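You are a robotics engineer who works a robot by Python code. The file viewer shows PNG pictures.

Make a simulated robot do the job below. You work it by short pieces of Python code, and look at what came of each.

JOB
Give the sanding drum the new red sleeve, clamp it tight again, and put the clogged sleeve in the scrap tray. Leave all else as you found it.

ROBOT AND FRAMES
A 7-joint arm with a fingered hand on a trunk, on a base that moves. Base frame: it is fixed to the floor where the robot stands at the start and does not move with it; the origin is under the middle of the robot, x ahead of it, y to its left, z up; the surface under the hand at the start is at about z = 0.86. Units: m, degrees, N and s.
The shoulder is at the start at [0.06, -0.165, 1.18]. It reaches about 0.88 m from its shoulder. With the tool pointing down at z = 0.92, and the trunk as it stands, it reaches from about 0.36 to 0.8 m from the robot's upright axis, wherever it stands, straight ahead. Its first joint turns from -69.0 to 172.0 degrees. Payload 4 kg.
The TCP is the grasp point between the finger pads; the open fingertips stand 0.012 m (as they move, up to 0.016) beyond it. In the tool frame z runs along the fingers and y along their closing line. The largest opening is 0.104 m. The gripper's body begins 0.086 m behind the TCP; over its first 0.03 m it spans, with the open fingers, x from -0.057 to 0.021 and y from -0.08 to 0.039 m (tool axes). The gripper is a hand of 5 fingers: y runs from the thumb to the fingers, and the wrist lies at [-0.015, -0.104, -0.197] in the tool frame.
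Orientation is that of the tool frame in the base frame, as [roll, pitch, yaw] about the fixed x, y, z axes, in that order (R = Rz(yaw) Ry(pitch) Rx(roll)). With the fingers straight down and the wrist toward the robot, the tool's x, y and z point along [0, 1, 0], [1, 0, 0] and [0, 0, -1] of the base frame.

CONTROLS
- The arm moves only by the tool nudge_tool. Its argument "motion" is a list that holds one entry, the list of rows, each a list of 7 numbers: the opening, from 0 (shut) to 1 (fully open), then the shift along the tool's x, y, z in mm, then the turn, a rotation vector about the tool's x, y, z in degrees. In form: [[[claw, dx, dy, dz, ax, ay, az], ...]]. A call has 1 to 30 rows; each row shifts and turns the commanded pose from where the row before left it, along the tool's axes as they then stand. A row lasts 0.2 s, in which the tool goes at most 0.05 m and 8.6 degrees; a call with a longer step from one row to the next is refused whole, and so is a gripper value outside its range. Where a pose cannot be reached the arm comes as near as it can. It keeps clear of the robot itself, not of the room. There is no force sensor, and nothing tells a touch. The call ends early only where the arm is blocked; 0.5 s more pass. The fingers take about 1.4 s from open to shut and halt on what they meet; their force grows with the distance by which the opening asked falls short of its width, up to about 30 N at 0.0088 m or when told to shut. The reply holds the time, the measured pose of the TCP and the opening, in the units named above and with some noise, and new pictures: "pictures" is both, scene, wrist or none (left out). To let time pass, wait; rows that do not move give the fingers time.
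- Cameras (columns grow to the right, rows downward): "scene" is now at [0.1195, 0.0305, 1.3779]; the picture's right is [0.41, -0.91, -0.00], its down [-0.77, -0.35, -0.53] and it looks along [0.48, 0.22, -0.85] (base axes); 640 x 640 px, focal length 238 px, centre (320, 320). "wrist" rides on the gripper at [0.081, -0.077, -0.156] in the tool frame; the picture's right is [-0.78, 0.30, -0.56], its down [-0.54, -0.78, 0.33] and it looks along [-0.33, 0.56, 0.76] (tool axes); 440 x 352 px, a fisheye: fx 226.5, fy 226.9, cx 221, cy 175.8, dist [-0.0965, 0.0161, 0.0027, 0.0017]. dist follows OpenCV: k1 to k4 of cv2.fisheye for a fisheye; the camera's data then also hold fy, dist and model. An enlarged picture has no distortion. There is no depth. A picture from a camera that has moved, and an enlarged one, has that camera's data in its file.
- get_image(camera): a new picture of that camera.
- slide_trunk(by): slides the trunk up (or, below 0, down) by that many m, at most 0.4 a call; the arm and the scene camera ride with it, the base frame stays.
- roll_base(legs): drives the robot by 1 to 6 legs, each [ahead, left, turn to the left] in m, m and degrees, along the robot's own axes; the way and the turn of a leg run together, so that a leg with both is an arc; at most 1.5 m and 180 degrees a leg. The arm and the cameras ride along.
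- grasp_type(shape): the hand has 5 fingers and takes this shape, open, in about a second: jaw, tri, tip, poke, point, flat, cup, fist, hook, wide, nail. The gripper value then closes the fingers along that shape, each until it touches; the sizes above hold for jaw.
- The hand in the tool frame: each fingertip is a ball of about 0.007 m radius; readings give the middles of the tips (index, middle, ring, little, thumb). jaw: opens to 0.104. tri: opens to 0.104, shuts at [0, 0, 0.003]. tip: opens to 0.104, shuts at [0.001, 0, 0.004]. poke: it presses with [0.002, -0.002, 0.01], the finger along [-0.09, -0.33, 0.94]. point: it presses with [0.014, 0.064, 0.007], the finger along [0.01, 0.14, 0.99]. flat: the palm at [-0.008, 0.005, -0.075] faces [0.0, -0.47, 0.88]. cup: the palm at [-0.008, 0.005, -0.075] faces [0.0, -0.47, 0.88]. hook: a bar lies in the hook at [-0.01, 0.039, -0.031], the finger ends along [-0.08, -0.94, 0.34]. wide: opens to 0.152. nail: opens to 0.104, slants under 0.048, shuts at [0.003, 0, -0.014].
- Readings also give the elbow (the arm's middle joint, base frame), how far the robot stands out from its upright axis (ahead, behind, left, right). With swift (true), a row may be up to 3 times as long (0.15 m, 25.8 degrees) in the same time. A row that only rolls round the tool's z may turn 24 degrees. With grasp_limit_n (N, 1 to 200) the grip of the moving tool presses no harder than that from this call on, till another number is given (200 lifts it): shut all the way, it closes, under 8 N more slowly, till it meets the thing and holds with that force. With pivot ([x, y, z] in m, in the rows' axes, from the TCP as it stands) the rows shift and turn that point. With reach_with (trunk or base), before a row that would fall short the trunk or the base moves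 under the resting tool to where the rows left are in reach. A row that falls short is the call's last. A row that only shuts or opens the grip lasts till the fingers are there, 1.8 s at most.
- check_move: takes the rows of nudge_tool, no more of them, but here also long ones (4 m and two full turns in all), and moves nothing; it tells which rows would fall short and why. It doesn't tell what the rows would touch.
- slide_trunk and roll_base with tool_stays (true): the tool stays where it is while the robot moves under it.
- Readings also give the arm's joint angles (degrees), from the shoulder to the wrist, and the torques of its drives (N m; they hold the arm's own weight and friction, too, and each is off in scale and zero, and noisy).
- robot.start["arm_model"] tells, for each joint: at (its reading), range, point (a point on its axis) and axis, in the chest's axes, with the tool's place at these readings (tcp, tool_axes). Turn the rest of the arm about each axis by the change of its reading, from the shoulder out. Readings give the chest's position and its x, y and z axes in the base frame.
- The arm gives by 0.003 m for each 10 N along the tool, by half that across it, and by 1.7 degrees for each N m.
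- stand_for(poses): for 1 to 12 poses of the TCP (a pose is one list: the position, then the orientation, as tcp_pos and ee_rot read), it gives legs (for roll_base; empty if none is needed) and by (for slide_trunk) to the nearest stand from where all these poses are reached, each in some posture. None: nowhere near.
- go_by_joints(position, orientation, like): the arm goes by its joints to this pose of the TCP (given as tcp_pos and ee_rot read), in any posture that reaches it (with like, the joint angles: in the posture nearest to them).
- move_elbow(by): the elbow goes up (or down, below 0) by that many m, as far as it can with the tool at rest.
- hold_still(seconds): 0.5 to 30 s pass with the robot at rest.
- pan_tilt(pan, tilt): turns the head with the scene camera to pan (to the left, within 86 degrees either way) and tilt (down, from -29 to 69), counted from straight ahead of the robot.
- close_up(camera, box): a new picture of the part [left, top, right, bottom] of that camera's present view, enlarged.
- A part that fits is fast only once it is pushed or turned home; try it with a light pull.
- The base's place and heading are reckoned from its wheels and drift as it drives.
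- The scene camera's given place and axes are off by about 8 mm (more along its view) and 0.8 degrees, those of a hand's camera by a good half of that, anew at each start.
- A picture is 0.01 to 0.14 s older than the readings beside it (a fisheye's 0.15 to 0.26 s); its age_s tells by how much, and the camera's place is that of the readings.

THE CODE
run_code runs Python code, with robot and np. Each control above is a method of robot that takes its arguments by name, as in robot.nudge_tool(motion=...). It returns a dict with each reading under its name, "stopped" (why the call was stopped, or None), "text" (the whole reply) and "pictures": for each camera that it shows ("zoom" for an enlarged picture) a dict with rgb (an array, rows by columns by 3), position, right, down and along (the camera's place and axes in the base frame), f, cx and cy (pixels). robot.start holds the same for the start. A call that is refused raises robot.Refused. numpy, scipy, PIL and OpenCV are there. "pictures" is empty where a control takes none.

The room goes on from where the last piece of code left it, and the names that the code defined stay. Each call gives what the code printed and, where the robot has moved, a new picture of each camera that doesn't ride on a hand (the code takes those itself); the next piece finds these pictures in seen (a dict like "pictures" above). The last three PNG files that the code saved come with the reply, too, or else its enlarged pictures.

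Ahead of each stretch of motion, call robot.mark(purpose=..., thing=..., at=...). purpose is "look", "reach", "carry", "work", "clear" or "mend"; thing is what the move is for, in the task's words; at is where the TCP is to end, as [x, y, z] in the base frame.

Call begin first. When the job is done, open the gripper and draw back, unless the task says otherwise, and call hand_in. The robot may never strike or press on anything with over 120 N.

Request:
begin()

```text
The code runs in /workdir/runs/start0.
time: 0.0
tcp_pos: [0.2249, 0.2182, 1.3297]
ee_rot: [-179.9, 0.0, 90.0]
grip_width: 0.1034
shape: jaw
fingertips: [[0.0061, 0.0575, 0.0034], [-0.0112, 0.0591, 0.0034], [-0.0285, 0.0587, 0.0001], [-0.0419, 0.0568, -0.0193], [0.0001, -0.0585, 0.002]]
joint angles: [144.3, -11.1, -62.7, 86.2, 106.9, -113.9, 105.0]
joint torques: [6.53, 7.52, 4.16, -4.76, -0.75, -0.18, 0.03]
elbow: [0.2425, -0.0779, 1.4538]
trunk travel left (down, up): [-0.675, 0.235]
robot x, y, heading: [0.0016, -0.0008, -0.1]
stands out: [0.327, 0.24, 0.249, 0.24]
chest position: [0.0015, 0.0004, 1.1805]
chest axes: [[1.0, 0.0, -0.0013], [0.0, 1.0, 0.0], [0.0013, 0.0, 1.0]]
head pan, tilt: [24.3, 58.1]
at 0 s; pictures: scene
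```

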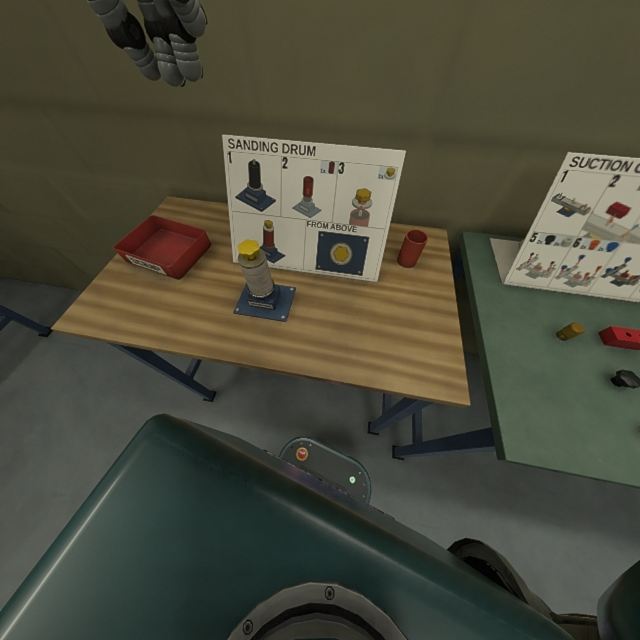

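```python
from PIL import Image
import json
print({k:v for k,v in robot.start.items() if k not in('pictures','text')})
p=robot.start['pictures']['scene']
print({k:v for k,v in p.items() if k!='rgb'})
def zoom(box,name,cam='scene'):
    r=robot.close_up(camera=cam,box=box)
    z=r['pictures']['zoom']
    Image.fromarray(z['rgb']).save(name)
    print(name,z['rgb'].shape,{k:v for k,v in z.items() if k!='rgb'})
    return z
z1=zoom([215,120,415,290],'a.png')
z2=zoom([215,225,315,325],'b.png')
z3=zoom([110,190,220,300],'c.png')
```

```text
{'stopped': None, 'time': 0.0, 'tcp_pos': [0.2249, 0.2182, 1.3297], 'ee_rot': [-179.9, 0.0, 90.0], 'grip_width': 0.1034, 'shape': 'jaw', 'fingertips': [[0.0061, 0.0575, 0.0034], [-0.0112, 0.0591, 0.0034], [-0.0285, 0.0587, 0.0001], [-0.0419, 0.0568, -0.0193], [0.0001, -0.0585, 0.002]], 'joint angles': [144.3, -11.1, -62.7, 86.2, 106.9, -113.9, 105.0], 'joint torques': [6.53, 7.52, 4.16, -4.76, -0.75, -0.18, 0.03], 'elbow': [0.2425, -0.0779, 1.4538], 'trunk travel left (down, up)': [-0.675, 0.235], 'robot x, y, heading': [0.0016, -0.0008, -0.1], 'stands out': [0.327, 0.24, 0.249, 0.24], 'chest position': [0.0015, 0.0004, 1.1805], 'chest axes': [[1.0, 0.0, -0.0013], [0.0, 1.0, 0.0], [0.0013, 0.0, 1.0]], 'head pan, tilt': [24.3, 58.1], 'arm_model': {'at': [144.32, -11.05, -62.68, 86.22, 106.87, -113.88, 105.01], 'range': [[-66.0, 170.0], [-23.0, 147.0], [-147.0, 147.0], [2.0, 144.0], [-164.0, 164.0], [-115.0, 115.0], [-172.0, 172.0]], 'point': [[0.0585, -0.095, 0.0], [0.0585, -0.165, 0.0], [0.1168, -0.1454, 0.0814], [0.2434, -0.0824, 0.2738], [0.211, 0.0107, 0.3081], [0.1166, 0.2028, 0.3475], [0.1498, 0.2029, 0.3037]], 'axis': [[0.0, -1.0, 0.0], [0.813, 0.0, -0.5823], [0.5715, 0.1917, 0.7979], [-0.6711, -0.4504, 0.5889], [-0.4336, 0.8827, 0.181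], [0.7702, 0.2588, 0.583], [0.6033, 0.0012, -0.7975]], 'slides': [False, False, False, False, False, False, False], 'tcp': [0.2214, 0.2181, 0.1505], 'tool_axes': [[-0.0007, 1.0, 0.0011], [1.0, 0.0007, 0.0018], [0.0018, 0.0011, -1.0]]}}
{'position': array([0.1195, 0.0305, 1.3779]), 'right': array([ 4.108e-01, -9.117e-01, -5.000e-04]), 'down': array([-0.7749, -0.3489, -0.527 ]), 'along': array([ 0.4803,  0.2169, -0.8498]), 'f': 237.6, 'cx': 320.0, 'cy': 320.0, 'age_s': 0.041}
a.png (640, 640, 3) {'position': array([0.1195, 0.0305, 1.3779]), 'right': array([ 4.108e-01, -9.117e-01, -5.000e-04]), 'down': array([-0.7749, -0.3489, -0.527 ]), 'along': array([ 0.4803,  0.2169, -0.8498]), 'f': 760.5, 'cx': 336.0, 'cy': 688.0, 'age_s': 0.041}
b.png (640, 640, 3) {'position': array([0.1195, 0.0305, 1.3779]), 'right': array([ 4.108e-01, -9.117e-01, -5.000e-04]), 'down': array([-0.7749, -0.3489, -0.527 ]), 'along': array([ 0.4803,  0.2169, -0.8498]), 'f': 1520.9, 'cx': 672.0, 'cy': 608.0, 'age_s': 0.041}
c.png (640, 640, 3) {'position': array([0.1195, 0.0305, 1.3779]), 'right': array([ 4.108e-01, -9.117e-01, -5.000e-04]), 'down': array([-0.7749, -0.3489, -0.527 ]), 'along': array([ 0.4803,  0.2169, -0.8498]), 'f': 1382.6, 'cx': 1221.8, 'cy': 756.4, 'age_s': 0.041}
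at 0 s; pictures: a.png, b.png, c.png
```

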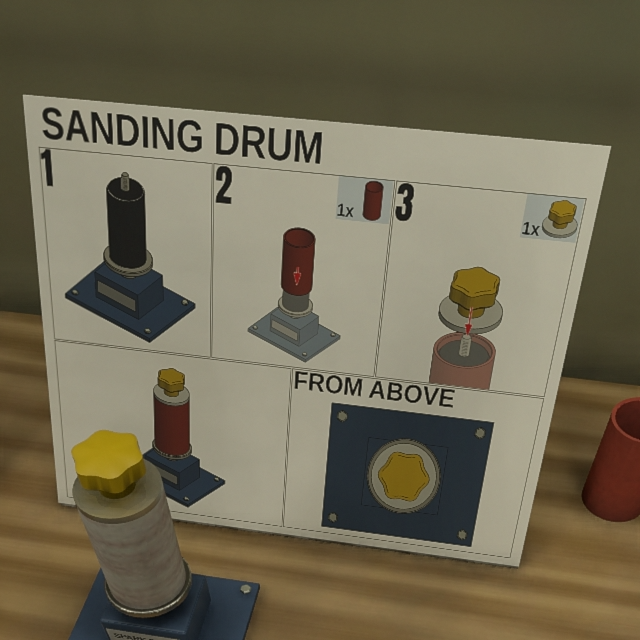

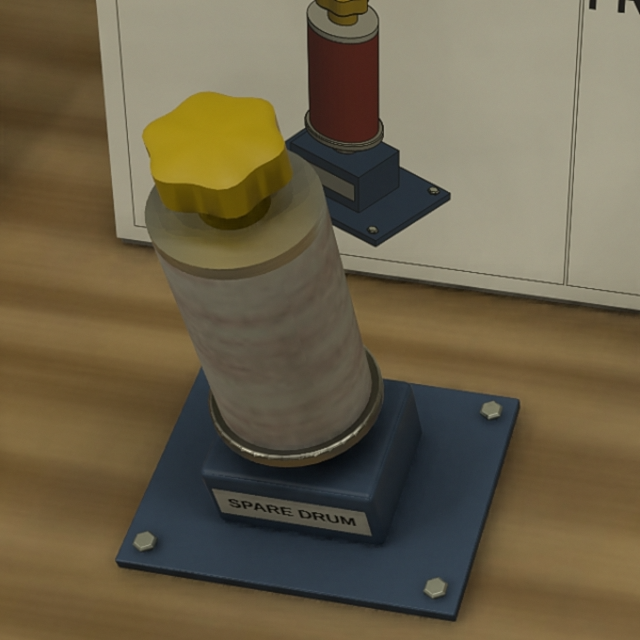

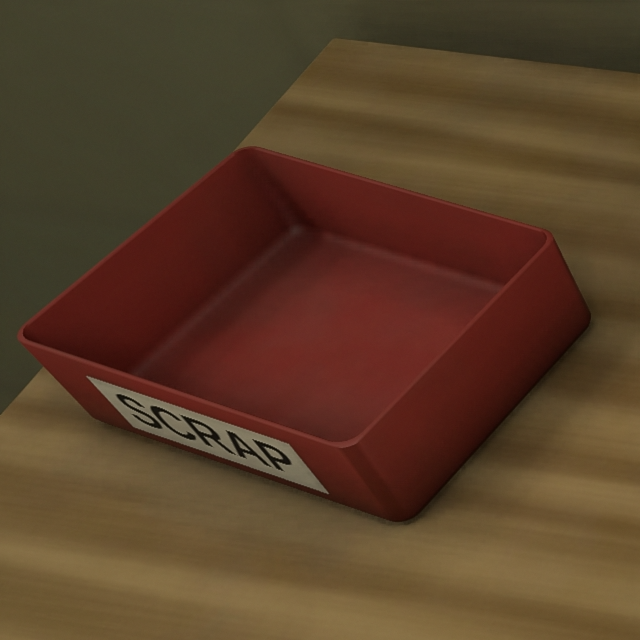

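```python
z4=zoom([335,160,405,230],'a.png')
z5=zoom([380,215,445,280],'b.png')
z6=zoom([222,150,322,250],'c.png')
```

```text
a.png (640, 640, 3) {'position': array([0.1195, 0.0305, 1.3779]), 'right': array([ 4.108e-01, -9.117e-01, -5.000e-04]), 'down': array([-0.7749, -0.3489, -0.527 ]), 'along': array([ 0.4803,  0.2169, -0.8498]), 'f': 2172.7, 'cx': -137.1, 'cy': 1462.9, 'age_s': 0.041}
b.png (640, 640, 3) {'position': array([0.1195, 0.0305, 1.3779]), 'right': array([ 4.108e-01, -9.117e-01, -5.000e-04]), 'down': array([-0.7749, -0.3489, -0.527 ]), 'along': array([ 0.4803,  0.2169, -0.8498]), 'f': 2339.9, 'cx': -590.8, 'cy': 1033.8, 'age_s': 0.041}
c.png (640, 640, 3) {'position': array([0.1195, 0.0305, 1.3779]), 'right': array([ 4.108e-01, -9.117e-01, -5.000e-04]), 'down': array([-0.7749, -0.3489, -0.527 ]), 'along': array([ 0.4803,  0.2169, -0.8498]), 'f': 1520.9, 'cx': 627.2, 'cy': 1088.0, 'age_s': 0.041}
at 0 s; pictures: a.png, b.png, c.png
```

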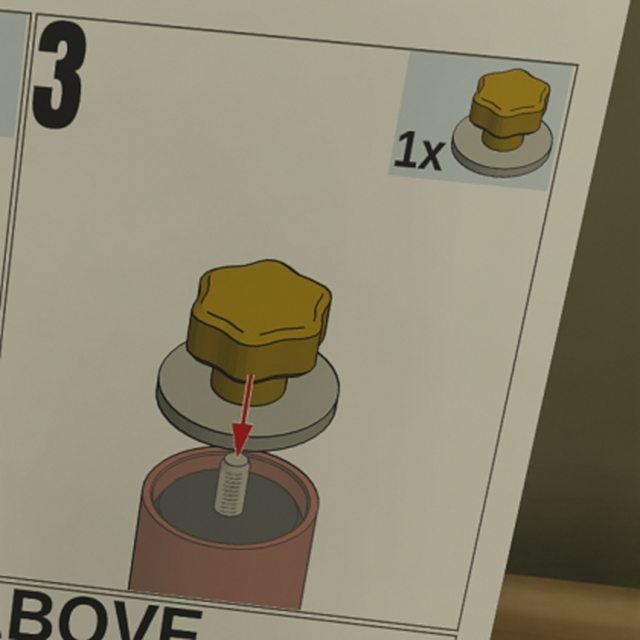

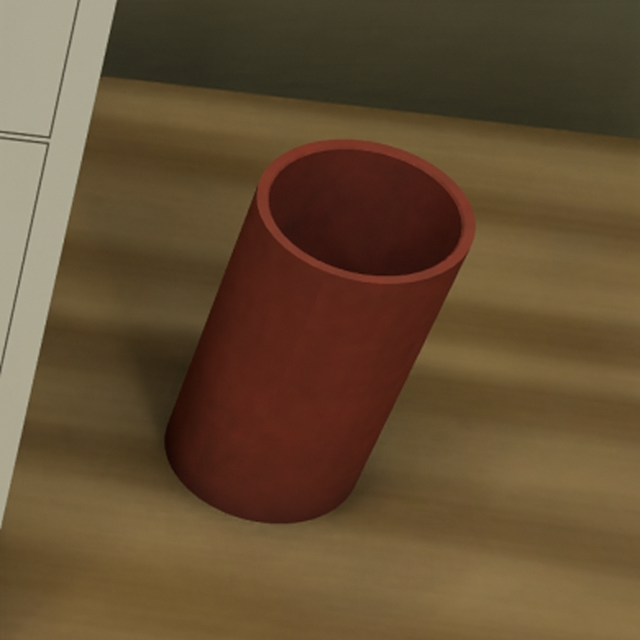

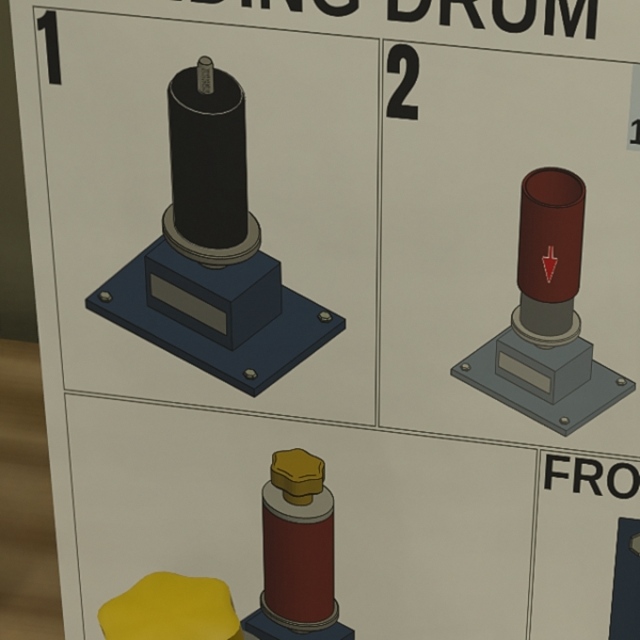

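```python
def ray(p,u,v):
    d=np.array(p['along'])+np.array(p['right'])*(u-p['cx'])/p['f']+np.array(p['down'])*(v-p['cy'])/p['f']
    return np.array(p['position']),d/np.linalg.norm(d)
def onz(p,u,v,z):
    o,d=ray(p,u,v); return o+d*(z-o[2])/d[2]
def proj(p,X):
    X=np.atleast_2d(X)-p['position']
    a=X@p['along']
    return np.c_[p['cx']+p['f']*(X@p['right'])/a,p['cy']+p['f']*(X@p['down'])/a]
np.set_printoptions(precision=4,suppress=True,linewidth=150)
for n,uv in dict(tFL=(52,328),tFR=(470,403),tBR=(447,229),tBL=(167,197),boardL=(233,265),boardR=(378,282)).items(): print(n,onz(p,*uv,0.86))
for n,uv in dict(FL=(117,562),FR=(456,614),BR=(520,400)).items(): print('plate',n,onz(z2,*uv,0.865))
for uv in [(144,541),(435,587),(491,409)]: print('bolt',onz(z2,*uv,0.868))
for uv in [(18,335),(350,447),(553,232),(245,147)]: print('tray top',onz(z3,*uv,0.91))
for uv in [(100,420),(405,521),(591,318)]: print('tray bot',onz(z3,*uv,0.86))
for uv in [(165,440),(270,522),(350,495)]: print('sl bot',onz(z5,*uv,0.86))
for z in (0.94,0.95,0.96,0.97):print(z,onz(z5,366,211,z), np.linalg.norm(onz(z5,257,195,z)-onz(z5,475,228,z)))
for z in (0.99,1.0,1.01,1.02,1.03,1.04,1.05):print(z,onz(z2,215,140,z), np.linalg.norm(onz(z2,143,135,z)-onz(z2,285,145,z)))
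```

```text
tFL [0.114  0.7673 0.86  ]
tFR [ 0.3543 -0.2101  0.86  ]
tBR [ 0.9158 -0.0788  0.86  ]
tBL [0.6736 0.9148 0.86  ]
boardL [0.482 0.48  0.86 ]
boardR [0.5961 0.0644 0.86  ]
plate FL [0.3372 0.3751 0.865 ]
plate FR [0.3717 0.2382 0.865 ]
plate BR [0.4791 0.2651 0.865 ]
bolt [0.3489 0.3691 0.868 ]
bolt [0.3779 0.2507 0.868 ]
bolt [0.4675 0.2728 0.868 ]
tray top [0.3633 0.7894 0.91  ]
tray top [0.3719 0.5869 0.91  ]
tray top [0.534  0.5996 0.91  ]
tray top [0.5225 0.7999 0.91  ]
tray bot [0.3605 0.7785 0.86  ]
tray bot [0.3714 0.586  0.86  ]
tray bot [0.5282 0.5947 0.86  ]
sl bot [0.7049 0.0384 0.86  ]
sl bot [0.6841 0.0008 0.86  ]
sl bot [ 0.7051 -0.0188  0.86  ]
0.94 [0.7261 0.0086 0.94  ] 0.059998145467022625
0.95 [0.7122 0.0091 0.95  ] 0.05862801197839459
0.96 [0.6984 0.0096 0.96  ] 0.05725787848976651
0.97 [0.6845 0.0101 0.97  ] 0.055887745001138474
0.99 [0.4554 0.368  0.99  ] 0.053821171038071235
1.0 [0.4467 0.3593 1.    ] 0.05243366985121721
1.01 [0.4381 0.3506 1.01  ] 0.051046168664363
1.02 [0.4294 0.3419 1.02  ] 0.04965866747750888
1.03 [0.4208 0.3332 1.03  ] 0.04827116629065486
1.04 [0.4121 0.3245 1.04  ] 0.046883665103800626
1.05 [0.4034 0.3158 1.05  ] 0.0454961639169466
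at 0 s; pictures: none, as the robot has not moved
```

```python
from scipy.spatial.transform import Rotation as Rot
from scipy.optimize import least_squares
am=robot.start['arm_model']
Q0=np.array(am['at']);PT=np.array(am['point']);AX=np.array(am['axis']);AX/=np.linalg.norm(AX,axis=1)[:,None]
RNG=np.array(am['range']);T0=np.array(am['tcp']);R0=Rot.from_matrix(np.array(am['tool_axes']).T).as_matrix()
def rodr(a,t):
    K=np.array([[0,-a[2],a[1]],[a[2],0,-a[0]],[-a[1],a[0],0]]);return np.eye(3)+np.sin(t)*K+(1-np.cos(t))*K@K
def fk(q,full=False):
    R=np.eye(3);t=np.zeros(3);pts=[];axs=[]
    for i in range(7):
        pts.append(R@PT[i]+t);axs.append(R@AX[i])
        Ri=rodr(AX[i],np.radians(q[i]-Q0[i]));ti=PT[i]-Ri@PT[i]
        t=R@ti+t;R=R@Ri
    if full: return R@T0+t,R@R0,np.array(pts),np.array(axs)
    return R@T0+t,R@R0
def jac(q):
    x,R,pts,axs=fk(q,True)
    return x,R,np.vstack([np.cross(axs,x-pts).T,axs.T])
def ik(x,R,q,it=60,m=3):
    q=np.array(q,float);lo=RNG[:,0]+m;hi=RNG[:,1]-m
    for k in range(it):
        xx,RR,J=jac(q)
        e=np.r_[x-xx,0.3*Rot.from_matrix(R@RR.T).as_rotvec()]
        if np.linalg.norm(e)<2e-4: return q,True
        J=J.copy();J[3:]*=0.3
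        w=np.ones(7)
        for _ in range(3):
            Jw=J*w
            dq=np.degrees(w*(Jw.T@np.linalg.solve(Jw@Jw.T+1e-4*np.eye(6),e)))
            bad=((q<=lo+1e-6)&(dq<0))|((q>=hi-1e-6)&(dq>0))
            if not bad.any():break
            w[bad]=0
        s=np.abs(dq).max()
        if s>20:dq*=20/s
        q=np.clip(q+dq,lo,hi)
    return q,False
def Rdown(psi): # psi: heading of tool y in the base frame (0 = wrist toward the robot)
    return Rot.from_euler('xyz',[180,0,90+psi],degrees=True).as_matrix()
print(Rdown(0)); print(fk(Q0,True))
print(fk(np.zeros(7),True))
# board as a rectangle
c_px=[(24,95),(611,146),(520,566),(58,503)]
def boardpts(x):
    bx,by,yaw,w,h,lean=x
    u=np.array([np.sin(yaw),-np.cos(yaw),0]);n=np.array([np.cos(yaw),np.sin(yaw),0])
    up=np.array([0,0,1])*np.cos(lean)+n*np.sin(lean)
    b=np.array([bx,by,0.862])
    return np.array([b-u*w/2+up*h,b+u*w/2+up*h,b+u*w/2,b-u*w/2])
s=least_squares(lambda x:(proj(z1,boardpts(x))-c_px).ravel(),[0.54,0.27,0.24,0.43,0.3,0.2])
print(s.x,s.fun,boardpts(s.x))
for uv in [(210,398),(373,432),(398,457),(45,333)]: print('foot',onz(p,*uv,0))
print('base',onz(p,325,440,0.2),onz(p,325,440,0.3))
```

```text
[[ 0.  1.  0.]
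 [ 1. -0. -0.]
 [ 0.  0. -1.]]
(array([0.2214, 0.2181, 0.1505]), array([[-0.0007,  1.    ,  0.0018],
       [ 1.    ,  0.0007,  0.0011],
       [ 0.0011,  0.0018, -1.    ]]), array([[ 0.0585, -0.095 ,  0.    ],
       [ 0.0585, -0.165 ,  0.    ],
       [ 0.1168, -0.1454,  0.0814],
       [ 0.2434, -0.0824,  0.2738],
       [ 0.211 ,  0.0107,  0.3081],
       [ 0.1166,  0.2028,  0.3475],
       [ 0.1498,  0.2029,  0.3037]]), array([[ 0.    , -1.    ,  0.    ],
       [ 0.813 ,  0.    , -0.5823],
       [ 0.5715,  0.1917,  0.7979],
       [-0.6711, -0.4504,  0.5889],
       [-0.4336,  0.8827,  0.181 ],
       [ 0.7702,  0.2588,  0.583 ],
       [ 0.6033,  0.0012, -0.7975]]))
(array([ 0.0242, -0.15  , -0.8804]), array([[-0.0003,  0.7993, -0.6009],
       [ 1.    ,  0.0003, -0.0001],
       [ 0.0001, -0.6009, -0.7993]]), array([[ 0.0585, -0.095 ,  0.    ],
       [ 0.0585, -0.165 ,  0.    ],
       [ 0.0586, -0.165 , -0.102 ],
       [ 0.0788, -0.1649, -0.3399],
       [ 0.059 , -0.1649, -0.4424],
       [ 0.0593, -0.1649, -0.66  ],
       [ 0.0593, -0.1649, -0.715 ]]), array([[ 0.    , -1.    ,  0.    ],
       [-1.    ,  0.    , -0.0012],
       [ 0.0012,  0.    , -1.    ],
       [ 0.0001, -1.    , -0.    ],
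       [ 0.0013,  0.    , -1.    ],
       [ 0.0002, -1.    , -0.    ],
       [ 0.0012,  0.    , -1.    ]]))
[0.5422 0.2753 0.2398 0.4316 0.3072 0.5245] [-0.044   0.751   0.1327 -0.6815 -0.1621  0.4688  0.0474 -0.5174] [[0.6404 0.5215 1.1279]
 [0.7429 0.1022 1.1279]
 [0.5934 0.0657 0.862 ]
 [0.491  0.4849 0.862 ]]
foot [0.1676 0.7372 0.    ]
foot [ 0.3788 -0.1589  0.    ]
foot [ 0.3205 -0.3081  0.    ]
foot [0.0606 1.9968 0.    ]
base [0.2225 0.0532 0.2   ] [0.2138 0.0513 0.3   ]
at 0 s; pictures: none, as the robot has not moved
```

```python
import time
def sweep(xc,q,psi0,step,lim=400):
    out=[];psi=psi0
    while abs(psi-psi0)<lim:
        q2,ok=ik(xc,Rdown(psi+step),q,it=30,m=5)
        if not ok or np.abs(q2-q).max()>45:break
        q=q2;psi+=step;out.append((psi,q))
    return out
def track(q,x0,psi0,x1,psi1,n=20):
    for t in np.linspace(0,1,n+1)[1:]:
        q,ok=ik(x0+(x1-x0)*t,Rdown(psi0+(psi1-psi0)*t),q)
    return q,ok
t0=time.time()
for dz in (-0.15,-0.25,-0.35):
  for xc in [(0.42,0.2),(0.42,0.0),(0.42,-0.15),(0.5,0.15),(0.5,0.0),(0.5,-0.15),(0.58,0),(0.58,-0.15)]:
    x=np.array([*xc,dz])
    q,ok=track(Q0,T0,0,x,30)
    if not ok: print(xc,dz,'no');continue
    a=sweep(x,q,30,10);b=sweep(x,q,30,-10)
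    print(xc,dz,q.round(0),b[-1][0] if b else None,a[-1][0] if a else None)
print(time.time()-t0)
```

```text
(0.42, 0.2) -0.15 [105.   6. -94. 110.  66. -74.  81.] -50 190
(0.42, 0.0) -0.15 [ 96.  44. -86. 133.  66. -75.  64.] -110 240
(0.42, -0.15) -0.15 [ 84.  74. -73. 136.  77. -68.  35.] 20 230
(0.5, 0.15) -0.15 [100.  15. -93. 104.  66. -69.  65.] -80 180
(0.5, 0.0) -0.15 [ 94.  41. -86. 118.  68. -70.  52.] -110 220
(0.5, -0.15) -0.15 [ 86.  65. -77. 120.  77. -66.  28.] -120 210
(0.58, 0) -0.15 [ 93.  36. -86. 101.  71. -65.  39.] -120 160
(0.58, -0.15) -0.15 [ 87.  55. -79. 103.  79. -64.  19.] -140 160
(0.42, 0.2) -0.25 [  99.    3. -107.  110.   54.  -66.   90.] -50 190
(0.42, 0.0) -0.25 [  91.   43. -103.  133.   47.  -65.   72.] -60 250
(0.42, -0.15) -0.25 [ 65.  74. -75. 135.  58. -58.  37.] 20 240
(0.5, 0.15) -0.25 [  95.   14. -104.  104.   55.  -61.   73.] -80 190
(0.5, 0.0) -0.25 [  90.   40. -100.  118.   54.  -59.   59.] -100 230
(0.5, -0.15) -0.25 [ 82.  65. -90. 120.  64. -52.  32.] -100 210
(0.58, 0) -0.25 [ 88.  35. -97. 101.  62. -54.  45.] -130 180
(0.58, -0.15) -0.25 [ 83.  56. -90. 103.  72. -50.  22.] -130 190
(0.42, 0.2) -0.35 [  93.   -2. -120.  104.   42.  -59.   99.] -50 180
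(0.42, 0.0) -0.35 [  87.   37. -119.  127.   28.  -56.   84.] -60 70
(0.42, -0.15) -0.35 [  82.   69. -114.  129.   35.  -41.   54.] -80 230
(0.5, 0.15) -0.35 [  89.   10. -115.   98.   44.  -52.   82.] -80 170
(0.5, 0.0) -0.35 [  86.   36. -113.  112.   39.  -48.   70.] -90 220
(0.5, -0.15) -0.35 [  80.   61. -106.  114.   49.  -39.   42.] -100 210
(0.58, 0) -0.35 [  84.   32. -108.   95.   51.  -42.   54.] -130 160
(0.58, -0.15) -0.35 [  80.   52. -103.   97.   63.  -36.   28.] -120 190
6.7712953090667725
at 0 s; pictures: none, as the robot has not moved
```

```python
def tochest(X,b,hd,h):
    return Rot.from_euler('z',-hd,degrees=True).apply(np.array(X)-np.array([b[0],b[1],h]))
hd=13.7;b=(-0.073,0.255)
for h in (1.18,1.24,1.30):
    x=tochest([0.408,0.321,1.036],b,hd,h)
    q,ok=track(Q0,T0,0,x,0)
    print('h',h,x,q.round(0),ok)
    a=sweep(x,q,0,10);bb=sweep(x,q,0,-10)
    for ps,qq in bb[::-1][::3]+a[2::3]: print('  ',ps,qq.round(0),fk(qq,True)[2][3].round(2))
    for nm,X,ps in (('tray',[0.44,0.65,0.938],35),('sleeve',[0.703,0.01,0.935],-22)):
        q2,ok=track(q,x,0,tochest(X,b,hd,h),ps);print(nm,ok,q2.round(0))
print(robot.stand_for(poses=[[0.408,0.321,1.036,180,0,90],[0.44,0.65,0.938,180,0,138],[0.703,0.01,0.935,180,0,82]])['text'])
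```

```text
h 1.18 [ 0.4829 -0.0498 -0.144 ] [103.  42. -94. 125.  64. -84.  85.] True
   -110 [ 130.    3. -136.   89.  130.  -94.  166.] [ 0.33 -0.17  0.21]
   -80 [ 113.   18. -108.  101.   96. -110.  157.] [ 0.36 -0.25  0.13]
   -50 [ 106.   26.  -98.  113.   76. -110.  133.] [ 0.36 -0.3   0.08]
   -20 [103.  35. -94. 122.  66. -97. 105.] [ 0.34 -0.35  0.07]
   30 [101.  50. -93. 123.  72. -65.  49.] [ 0.29 -0.41  0.04]
   60 [ 98.  52. -90. 115.  95. -56.   3.] [ 0.28 -0.42  0.03]
   90 [ 93.  48. -86. 103. 116. -66. -38.] [ 0.3  -0.4   0.02]
   120 [ 91.  40. -83.  90. 125. -84. -68.] [ 0.33 -0.37  0.01]
   150 [  91.   30.  -83.   80.  127. -102.  -93.] [ 0.36 -0.32  0.01]
   180 [ 102.   22. -100.   75.  132. -110. -123.] [ 0.37 -0.27  0.06]
   210 [ 113.   14. -116.   77.  132. -110. -154.] [ 0.37 -0.23  0.12]
tray True [ 88.  -7. -96.  64.  66. -55.  45.]
sleeve True [ 90.  53. -99.  63.  71. -51.  41.]
h 1.24 [ 0.4829 -0.0498 -0.204 ] [  99.   42. -102.  126.   55.  -79.   90.] True
   -100 [ 122.    5. -133.   94.  118.  -90.  167.] [ 0.35 -0.18  0.17]
   -70 [ 102.   20. -105.  106.   82. -110.  152.] [ 0.38 -0.26  0.06]
   -40 [  97.   29.  -99.  118.   64. -105.  126.] [ 0.36 -0.31  0.04]
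   -10 [  99.   38. -101.  125.   56.  -87.  100.] [ 0.33 -0.36  0.04]
   30 [ 100.   50. -103.  124.   63.  -57.   54.] [ 0.29 -0.41  0.04]
   60 [ 100.   52. -104.  116.   91.  -45.    4.] [ 0.28 -0.42  0.03]
   90 [ 95.  48. -97. 104. 117. -56. -43.] [ 0.3  -0.41  0.02]
   120 [ 91.  40. -93.  91. 126. -76. -74.] [ 0.33 -0.37  0.01]
   150 [ 91.  31. -92.  81. 128. -94. -99.] [ 0.36 -0.32  0.  ]
   180 [  91.   23.  -94.   76.  123. -109. -122.] [ 0.38 -0.28  0.01]
   210 [ 101.   16. -109.   78.  122. -110. -150.] [ 0.39 -0.24  0.06]
tray True [  84.   -8. -102.   62.   63.  -49.   48.]
sleeve True [  87.   51. -106.   60.   72.  -43.   44.]
h 1.3 [ 0.4829 -0.0498 -0.264 ] [  96.   40. -110.  125.   46.  -74.   95.] True
   -80 [  94.   18. -106.  101.   80. -110.  161.] [ 0.39 -0.25  0.02]
   -50 [  90.   25. -102.  113.   61. -106.  137.] [ 0.37 -0.29 -0.  ]
   -20 [  94.   34. -107.  122.   50.  -89.  113.] [ 0.35 -0.34  0.01]
   30 [  99.   48. -114.  123.   52.  -50.   62.] [ 0.3  -0.4   0.03]
   60 [ 105.   48. -121.  114.   87.  -31.    7.] [ 0.29 -0.4   0.05]
   90 [  97.   46. -110.  103.  120.  -46.  -50.] [ 0.31 -0.4   0.02]
   120 [  92.   39. -104.   90.  129.  -67.  -81.] [ 0.34 -0.36  0.  ]
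   150 [  91.   30. -103.   80.  129.  -86. -105.] [ 0.36 -0.32 -0.  ]
   180 [  91.   22. -104.   75.  124. -101. -128.] [ 0.38 -0.27  0.  ]
   210 [  92.   16. -106.   77.  114. -108. -150.] [ 0.39 -0.24  0.01]
tray True [  80.  -11. -108.   56.   62.  -43.   50.]
sleeve True [  84.   47. -114.   54.   75.  -34.   46.]
legs: [[0.075, 0.3, 0.0]]
by: 0.0
at 0 s; pictures: scene
```

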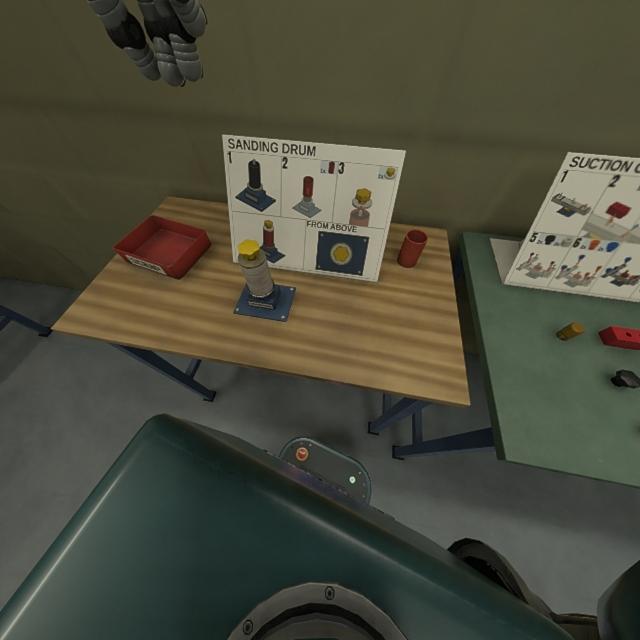

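```python
LOG=[]
def show(r):
    print({k:r[k] for k in ('stopped','time','tcp_pos','ee_rot','grip_width','joint angles','joint torques','robot x, y, heading','chest position') if k in r})
robot.mark(purpose='reach',thing='clamp knob of the sanding drum',at=[0.095,0.52,1.33])
r=robot.roll_base(legs=[[-0.043,0.2636,13.7]]);show(r)
pA=r['pictures']['scene']
r=robot.pan_tilt(pan=-5,tilt=45);show(r);print(r['text'])
pB=r['pictures']['scene'];last=r
```

```text
{'stopped': None, 'time': 2.5, 'tcp_pos': [0.0928, 0.5168, 1.3292], 'ee_rot': [-179.9, 0.1, 104.1], 'grip_width': 0.1034, 'joint angles': [144.3, -11.0, -62.7, 86.2, 106.9, -113.9, 105.0], 'joint torques': [6.45, 7.81, 3.91, -4.58, -0.78, -0.21, 0.02], 'robot x, y, heading': [-0.0712, 0.2478, 13.7], 'chest position': [-0.0714, 0.2511, 1.1807]}
{'stopped': None, 'time': 3.8, 'tcp_pos': [0.0931, 0.5166, 1.3293], 'ee_rot': [-179.9, 0.0, 104.1], 'grip_width': 0.1034, 'joint angles': [144.3, -11.0, -62.7, 86.3, 106.9, -113.9, 105.0], 'joint torques': [6.37, 7.63, 4.03, -4.6, -0.74, -0.2, 0.05], 'robot x, y, heading': [-0.0714, 0.2482, 13.7], 'chest position': [-0.0713, 0.251, 1.1807]}
time: 3.8
tcp_pos: [0.0931, 0.5166, 1.3293]
ee_rot: [-179.9, 0.0, 104.1]
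grip_width: 0.1034
shape: jaw
fingertips: [[0.0061, 0.0575, 0.0034], [-0.0112, 0.0591, 0.0034], [-0.0285, 0.0587, 0.0001], [-0.0419, 0.0568, -0.0193], [0.0001, -0.0585, 0.002]]
joint angles: [144.3, -11.0, -62.7, 86.3, 106.9, -113.9, 105.0]
joint torques: [6.37, 7.63, 4.03, -4.6, -0.74, -0.2, 0.05]
elbow: [0.1863, 0.2297, 1.4534]
trunk travel left (down, up): [-0.675, 0.235]
robot x, y, heading: [-0.0714, 0.2482, 13.7]
stands out: [0.327, 0.24, 0.249, 0.24]
chest position: [-0.0713, 0.251, 1.1807]
chest axes: [[0.9702, 0.2423, -0.0013], [-0.2423, 0.9702, 0.0], [0.0012, 0.0003, 1.0]]
head pan, tilt: [-5.1, 44.9]
at 4 s; pictures: scene
```

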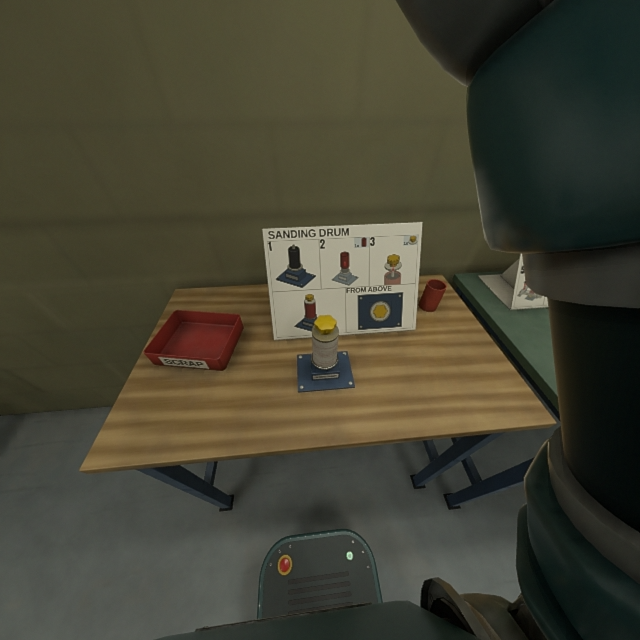

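```python
y1=zoom([280,305,370,395],'a.png')
y2=zoom([403,265,463,325],'b.png')
y3=zoom([140,290,250,400],'c.png')
```

```text
a.png (640, 640, 3) {'position': array([0.0653, 0.2768, 1.3967]), 'right': array([ 0.1553, -0.9879,  0.0001]), 'down': array([-0.6985, -0.1099, -0.7072]), 'along': array([ 0.6986,  0.1098, -0.707 ]), 'f': 1689.9, 'cx': 284.4, 'cy': 106.7, 'age_s': 0.037}
b.png (640, 640, 3) {'position': array([0.0653, 0.2768, 1.3967]), 'right': array([ 0.1553, -0.9879,  0.0001]), 'down': array([-0.6985, -0.1099, -0.7072]), 'along': array([ 0.6986,  0.1098, -0.707 ]), 'f': 2534.8, 'cx': -885.3, 'cy': 586.7, 'age_s': 0.037}
c.png (640, 640, 3) {'position': array([0.0653, 0.2768, 1.3967]), 'right': array([ 0.1553, -0.9879,  0.0001]), 'down': array([-0.6985, -0.1099, -0.7072]), 'along': array([ 0.6986,  0.1098, -0.707 ]), 'f': 1382.6, 'cx': 1047.3, 'cy': 174.5, 'age_s': 0.037}
at 4 s; pictures: a.png, b.png, c.png
```

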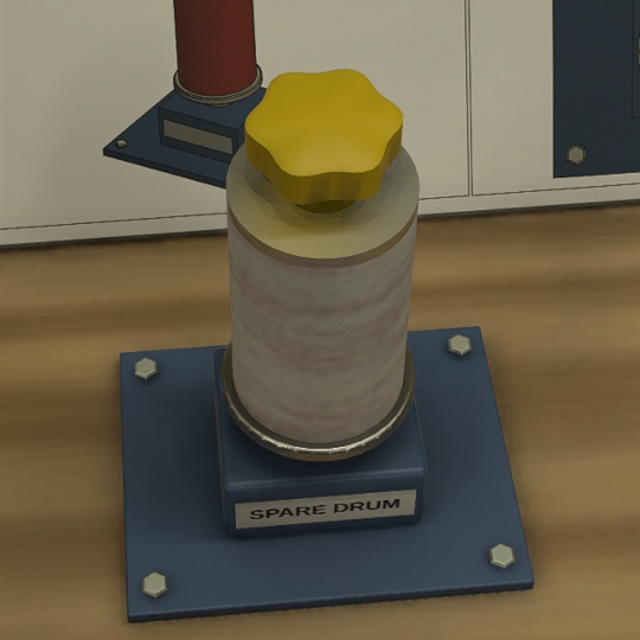

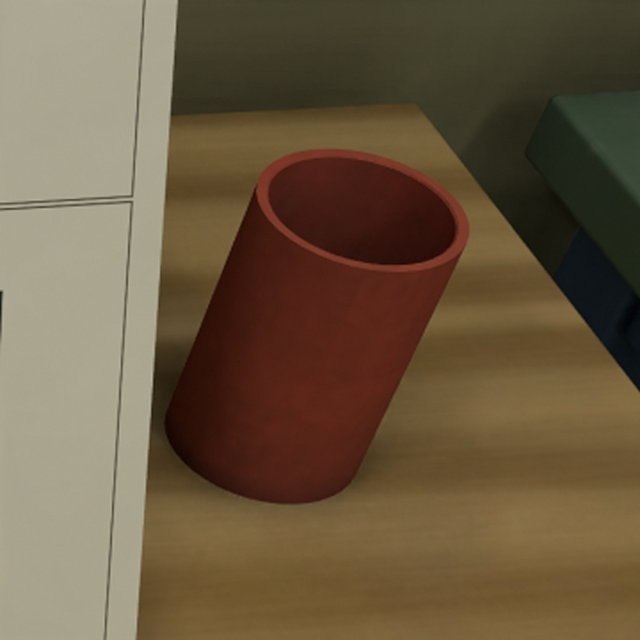

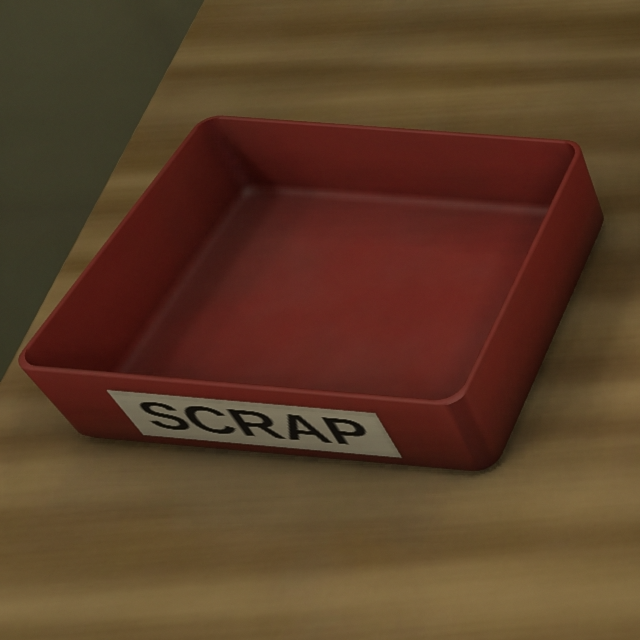

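```python
def tri(obs):
    A=np.zeros((3,3));bb=np.zeros(3);rs=[]
    for pp,u,v in obs:
        o,d=ray(pp,u,v);M=np.eye(3)-np.outer(d,d);A+=M;bb+=M@o;rs.append((o,M))
    X=np.linalg.solve(A,bb)
    return X,[round(float(np.linalg.norm(M@(X-o))),4) for o,M in rs]
print('boltFL',tri([(z2,144,541),(y1,154,583)]))
print('boltFR',tri([(z2,435,587),(y1,501,555)]))
print('boltBR',tri([(z2,491,409),(y1,458,344)]))
print('knob',tri([(z2,215,140),(y1,324,122)]))
print('rim',tri([(z5,366,211),(y2,362,210)]))
print('trayFR',tri([(z3,350,447),(y3,457,402)]),tri([(z3,18,335),(y3,20,360)]),tri([(z3,553,232),(y3,578,143)]))
print('table',tri([(p,52,328),(pB,80,469)]),tri([(p,470,403),(pB,557,423)]),tri([(p,447,229),(pB,442,275)]),tri([(p,167,197),(pB,175,289)]))
B=[onz(y1,*uv,0.868) for uv in [(154,583),(501,555),(458,344),(145,368)]];print(np.array(B),np.mean(B,0))
for z in (1.03,1.04,1.05):print(z,onz(y1,324,122,z),np.linalg.norm(onz(y1,245,125,z)-onz(y1,403,118,z)))
```

```text
boltFL (array([0.3475, 0.3662, 0.8728]), [0.0007, 0.0007])
boltFR (array([0.3774, 0.2497, 0.8712]), [0.001, 0.001])
boltBR (array([0.4668, 0.2721, 0.8703]), [0.0008, 0.0008])
knob (array([0.4065, 0.3188, 1.0467]), [0.0002, 0.0002])
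rim (array([0.7176, 0.0091, 0.948 ]), [0.0016, 0.0016])
trayFR (array([0.3658, 0.5746, 0.9198]), [0.0007, 0.0007]) (array([0.3554, 0.7671, 0.9231]), [0.0009, 0.0009]) (array([0.5235, 0.5863, 0.9201]), [0.0012, 0.0012])
table (array([0.1135, 0.7524, 0.8702]), [0.0007, 0.0007]) (array([ 0.3535, -0.2081,  0.8642]), [0.001, 0.001]) (array([ 0.9284, -0.0804,  0.8527]), [0.0008, 0.0008]) (array([0.6689, 0.9079, 0.8635]), [0.0006, 0.0006])
[[0.351  0.3672 0.868 ]
 [0.3804 0.2496 0.868 ]
 [0.4695 0.2721 0.868 ]
 [0.4395 0.3897 0.868 ]] [0.4101 0.3197 0.868 ]
1.03 [0.423  0.3208 1.03  ] 0.04821709162120492
1.04 [0.4133 0.3196 1.04  ] 0.046902199567177
1.05 [0.4035 0.3184 1.05  ] 0.04558730751314903
at 4 s; pictures: none, as the robot has not moved
```

```python
c=onz(y1,324,122,1.046)
for uv in [(245,128),(282,73),(353,71),(403,117),(370,170),(289,175)]:
    d=onz(y1,*uv,1.046)-c;print(np.degrees(np.arctan2(d[1],d[0])).round(1),np.linalg.norm(d).round(4))
def pose(r): return np.array(r['tcp_pos']),Rot.from_euler('xyz',r['ee_rot'],degrees=True).as_matrix()
def psi_of(R): return np.degrees(np.arctan2(R[1,1],R[0,1]))
CMD=list(pose(last))
def mkrows(seq,start=None):
    x,R=start or CMD;rows=[]
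    for x2,R2,g in seq:
        rows.append([float(g),*map(float,R.T@(np.array(x2)-x)*1000),*map(float,Rot.from_matrix(R.T@R2).as_rotvec(degrees=True))])
        x,R=np.array(x2),R2
    return rows
def ease(n):
    t=np.linspace(0,1,n+1)[1:]; return 0.5*t+0.5*(3*t*t-2*t**3)
def line(x0,ps0,g0,x1,ps1,g1,n):
    return [(np.array(x0)+(np.array(x1)-np.array(x0))*s,Rdown(ps0+(ps1-ps0)*s),g0+(g1-g0)*s) for s in ease(n)]
def bez(P,ps0,ps1,g0,g1,n):
    from math import comb
    P=np.array(P,float);k=len(P)-1;tt=np.linspace(0,1,400)
    C=sum(comb(k,i)*np.outer(tt**i*(1-tt)**(k-i),P[i]) for i in range(k+1))
    L=np.r_[0,np.cumsum(np.linalg.norm(np.diff(C,axis=0),axis=1))];L/=L[-1]
    return [(np.array([np.interp(s,L,C[:,j]) for j in range(3)]),Rdown(ps0+(ps1-ps0)*s),g0+(g1-g0)*s) for s in ease(n)]
def go(seq,pictures=None,**kw):
    global last
    rows=mkrows(seq)
    if pictures: kw['pictures']=pictures
    r=robot.nudge_tool(motion=[rows],**kw)
    last=r;LOG.append(r)
    if r['stopped']: print('STOPPED',r['text']);CMD[0],CMD[1]=pose(r)
    else: CMD[0],CMD[1]=np.array(seq[-1][0]),seq[-1][1]
    x,R=pose(r)
    print('t',r['time'],'pos',x,'psi %.1f'%psi_of(R),'err mm',((x-seq[-1][0])*1000).round(1),'rot',Rot.from_matrix(R@seq[-1][1].T).as_rotvec(degrees=True).round(2),'w',r['grip_width'])
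    print('   q',r['joint angles'],'tq',r['joint torques'],'chest z',r['chest position'][2])
    return r
K=np.array([0.408,0.319,1.046])
seq=bez([CMD[0],[0.33,0.38,1.30],K+[0,0,0.12],K+[0,0,0.06]],14.1,-46,1,0.75,14)
rows=mkrows(seq);print(np.array(rows).round(1))
print(robot.check_move(motion=[rows])['text'])
seq2=seq+[(K+[0,0,-0.005],Rdown(-46),0.7)]+[(K+[0,0,-0.005],Rdown(-46+20*i),0.7) for i in range(1,13)]
rr=robot.check_move(motion=[mkrows(seq2)]);print(rr)
```

```text
105.0 0.0231
39.7 0.0239
-14.0 0.0233
-76.0 0.0232
-137.4 0.0229
162.9 0.0233
[[  1.  -13.7  14.2   2.3  -0.1   0.    2.6]
 [  1.  -17.1  19.2   3.7  -0.   -0.    3.4]
 [  1.  -19.   23.8   5.5  -0.   -0.    4. ]
 [  0.9 -19.5  28.    7.7   0.   -0.    4.6]
 [  0.9 -18.6  31.5  10.4  -0.   -0.    4.9]
 [  0.9 -16.6  33.9  13.4  -0.   -0.    5.2]
 [  0.9 -13.7  35.   16.6   0.   -0.    5.3]
 [  0.9 -10.2  34.5  19.8  -0.   -0.    5.3]
 [  0.8  -6.7  32.3  22.7  -0.   -0.    5.2]
 [  0.8  -3.6  28.4  25.1   0.   -0.    4.9]
 [  0.8  -1.2  23.   26.3  -0.   -0.    4.6]
 [  0.8   0.2  16.6  26.1   0.   -0.    4. ]
 [  0.8   0.6   9.6  24.   -0.   -0.    3.4]
 [  0.8   0.3   2.9  19.6  -0.   -0.    2.6]]
every row is in reach
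fingertips at the last pose, as now bent (base frame): [[0.451, 0.281, 1.104], [0.439, 0.268, 1.103], [0.427, 0.257, 1.107], [0.415, 0.248, 1.126], [0.365, 0.361, 1.105]]
{'stopped': None, 'text': 'every row is in reach\nfingertips at the last pose, as now bent (base frame): [[0.351, 0.299, 1.039], [0.346, 0.315, 1.038], [0.342, 0.331, 1.042], [0.34, 0.347, 1.061], [0.463, 0.333, 1.04]]', 'every row is in reach': '', 'fingertips at the last pose, as now bent (base frame)': [[0.351, 0.299, 1.039], [0.346, 0.315, 1.038], [0.342, 0.331, 1.042], [0.34, 0.347, 1.061], [0.463, 0.333, 1.04]], 'pictures': {}}
at 4 s; pictures: scene
```

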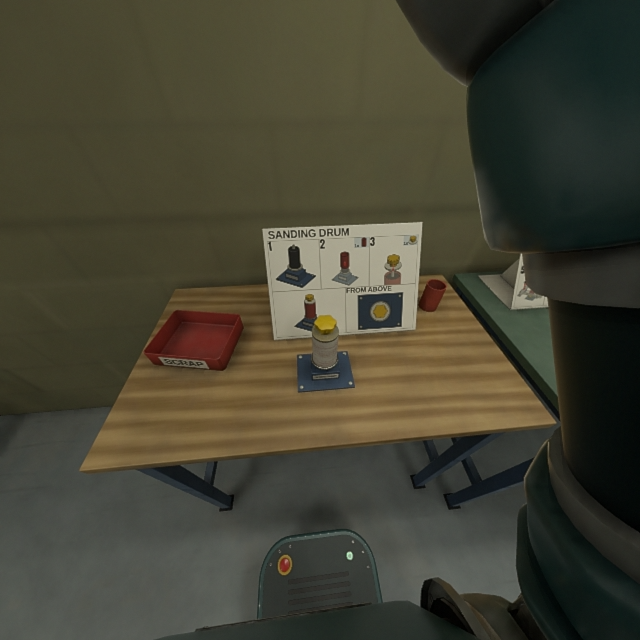

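```python
robot.mark(purpose='reach',thing='clamp knob of the sanding drum',at=[0.408,0.319,1.041])
r=robot.grasp_type(shape='tri');print(r['fingertips'],r['grip_width'])
seq=bez([CMD[0],[0.33,0.38,1.30],K+[0,0,0.12],K+[0,0,0.05]],14.1,-46,1,0.72,14)
r=go(seq);print(r['fingertips'])
r=robot.get_image(camera='wrist');w1=r['pictures']['wrist'];Image.fromarray(w1['rgb']).save('a.png')
print({k:v for k,v in w1.items() if k!='rgb'})
s1=zoom([275,255,385,365],'b.png');r1=last
```

```text
[[0.009, 0.0575, 0.0038], [-0.0083, 0.0592, 0.0044], [-0.0249, -0.0063, -0.053], [-0.0367, -0.0086, -0.057], [0.0001, -0.0585, 0.002]] 0.102
t 8.0 pos [0.4072 0.3185 1.0968] psi -45.8 err mm [-0.8 -0.5  0.8] rot [-0.14  0.14  0.2 ] w 0.0756
   q [132.2, 17.8, -117.5, 107.6, 100.4, -96.4, 136.2] tq [13.66, 1.24, 5.02, -3.24, -0.5, -0.58, -0.03] chest z 1.1804
[[0.008, 0.0453, 0.0041], [-0.0094, 0.0438, 0.004], [-0.0244, -0.0067, -0.0549], [-0.0361, -0.008, -0.0604], [0.0001, -0.044, 0.003]]
{'position': array([0.4124, 0.4308, 1.2525]), 'right': array([-0.3503, -0.7517,  0.5588]), 'down': array([-0.9251,  0.1844, -0.3321]), 'along': array([ 0.1466, -0.6332, -0.7599]), 'f': 226.5, 'cx': 221.0, 'cy': 175.8, 'fy': 226.9, 'dist': array([-0.0965,  0.0161,  0.0027,  0.0017]), 'model': 'fisheye', 'age_s': 0.256}
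b.png (640, 640, 3) {'position': array([0.0676, 0.2755, 1.3971]), 'right': array([ 0.1552, -0.9879, -0.0011]), 'down': array([-0.6996, -0.1091, -0.7062]), 'along': array([ 0.6975,  0.1104, -0.7081]), 'f': 1382.6, 'cx': 261.8, 'cy': 378.2, 'age_s': 0.021}
at 8 s; pictures: scene, a.png, b.png
```

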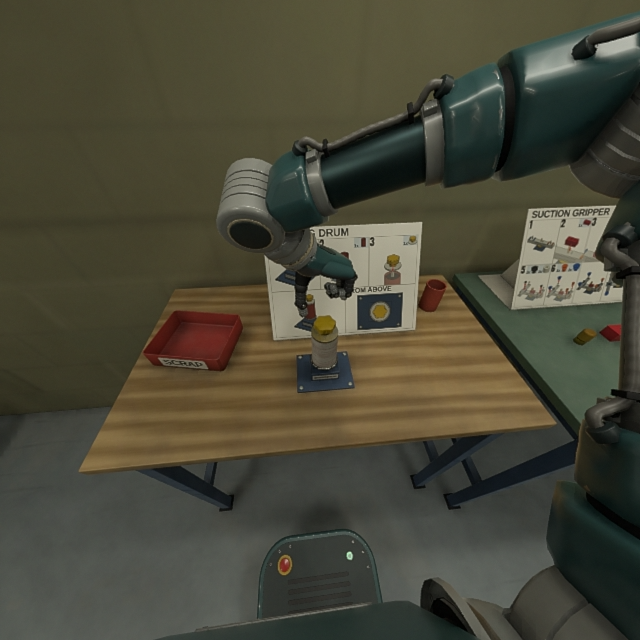

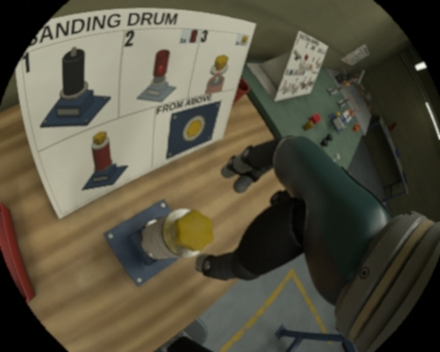

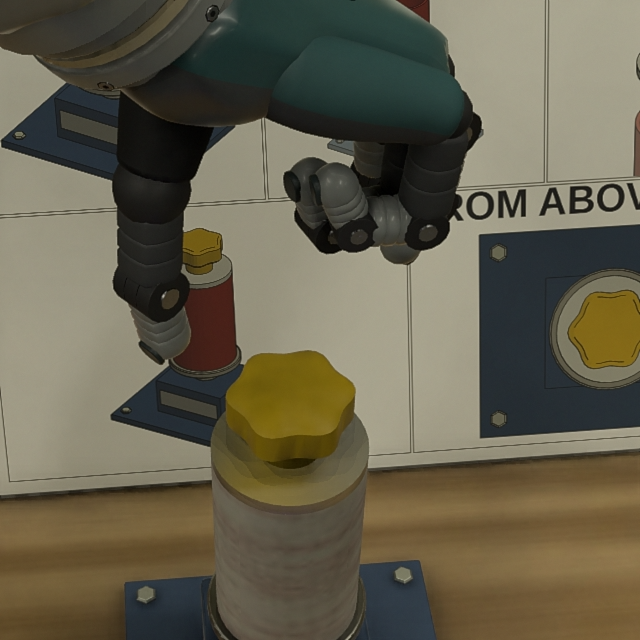

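```python
import cv2
w2=zoom([100,125,280,305],'a.png','wrist')
def tips(r):
    x,R=pose(r);return x+np.array(r['fingertips'])@R.T
def circ(c,rad,n=72):
    t=np.linspace(0,2*np.pi,n);return np.array(c)+rad*np.c_[np.cos(t),np.sin(t),0*t]
def overlay(pic,name,curves=(),balls=(),sc=1.5):
    im=cv2.resize(np.ascontiguousarray(pic['rgb']),None,fx=sc,fy=sc,interpolation=cv2.INTER_CUBIC)
    for C in curves:
        cv2.polylines(im,[((proj(pic,C)*sc-0.5)*16).astype(np.int32)],False,(0,255,255),1,cv2.LINE_AA,4)
    for X in balls:
        uv=proj(pic,X)[0]*sc-0.5;d=(X-pic['position'])@pic['along']
        cv2.circle(im,tuple((uv*16).astype(int)),int(16*sc*pic['f']*0.007/d),(0,255,0),1,cv2.LINE_AA,4)
    Image.fromarray(im).save(name)
overlay(w2,'a.png',[circ(K,0.023)],tips(r1))
overlay(s1,'b.png',[circ(K,0.023)],tips(r1))
```

```text
a.png (440, 440, 3) {'position': array([0.4124, 0.4308, 1.2525]), 'right': array([-0.3503, -0.7517,  0.5588]), 'down': array([-0.9251,  0.1844, -0.3321]), 'along': array([ 0.1466, -0.6332, -0.7599]), 'f': 414.2, 'cx': 308.7, 'cy': 109.8, 'age_s': 0.256}
at 8 s; pictures: a.png, b.png
```

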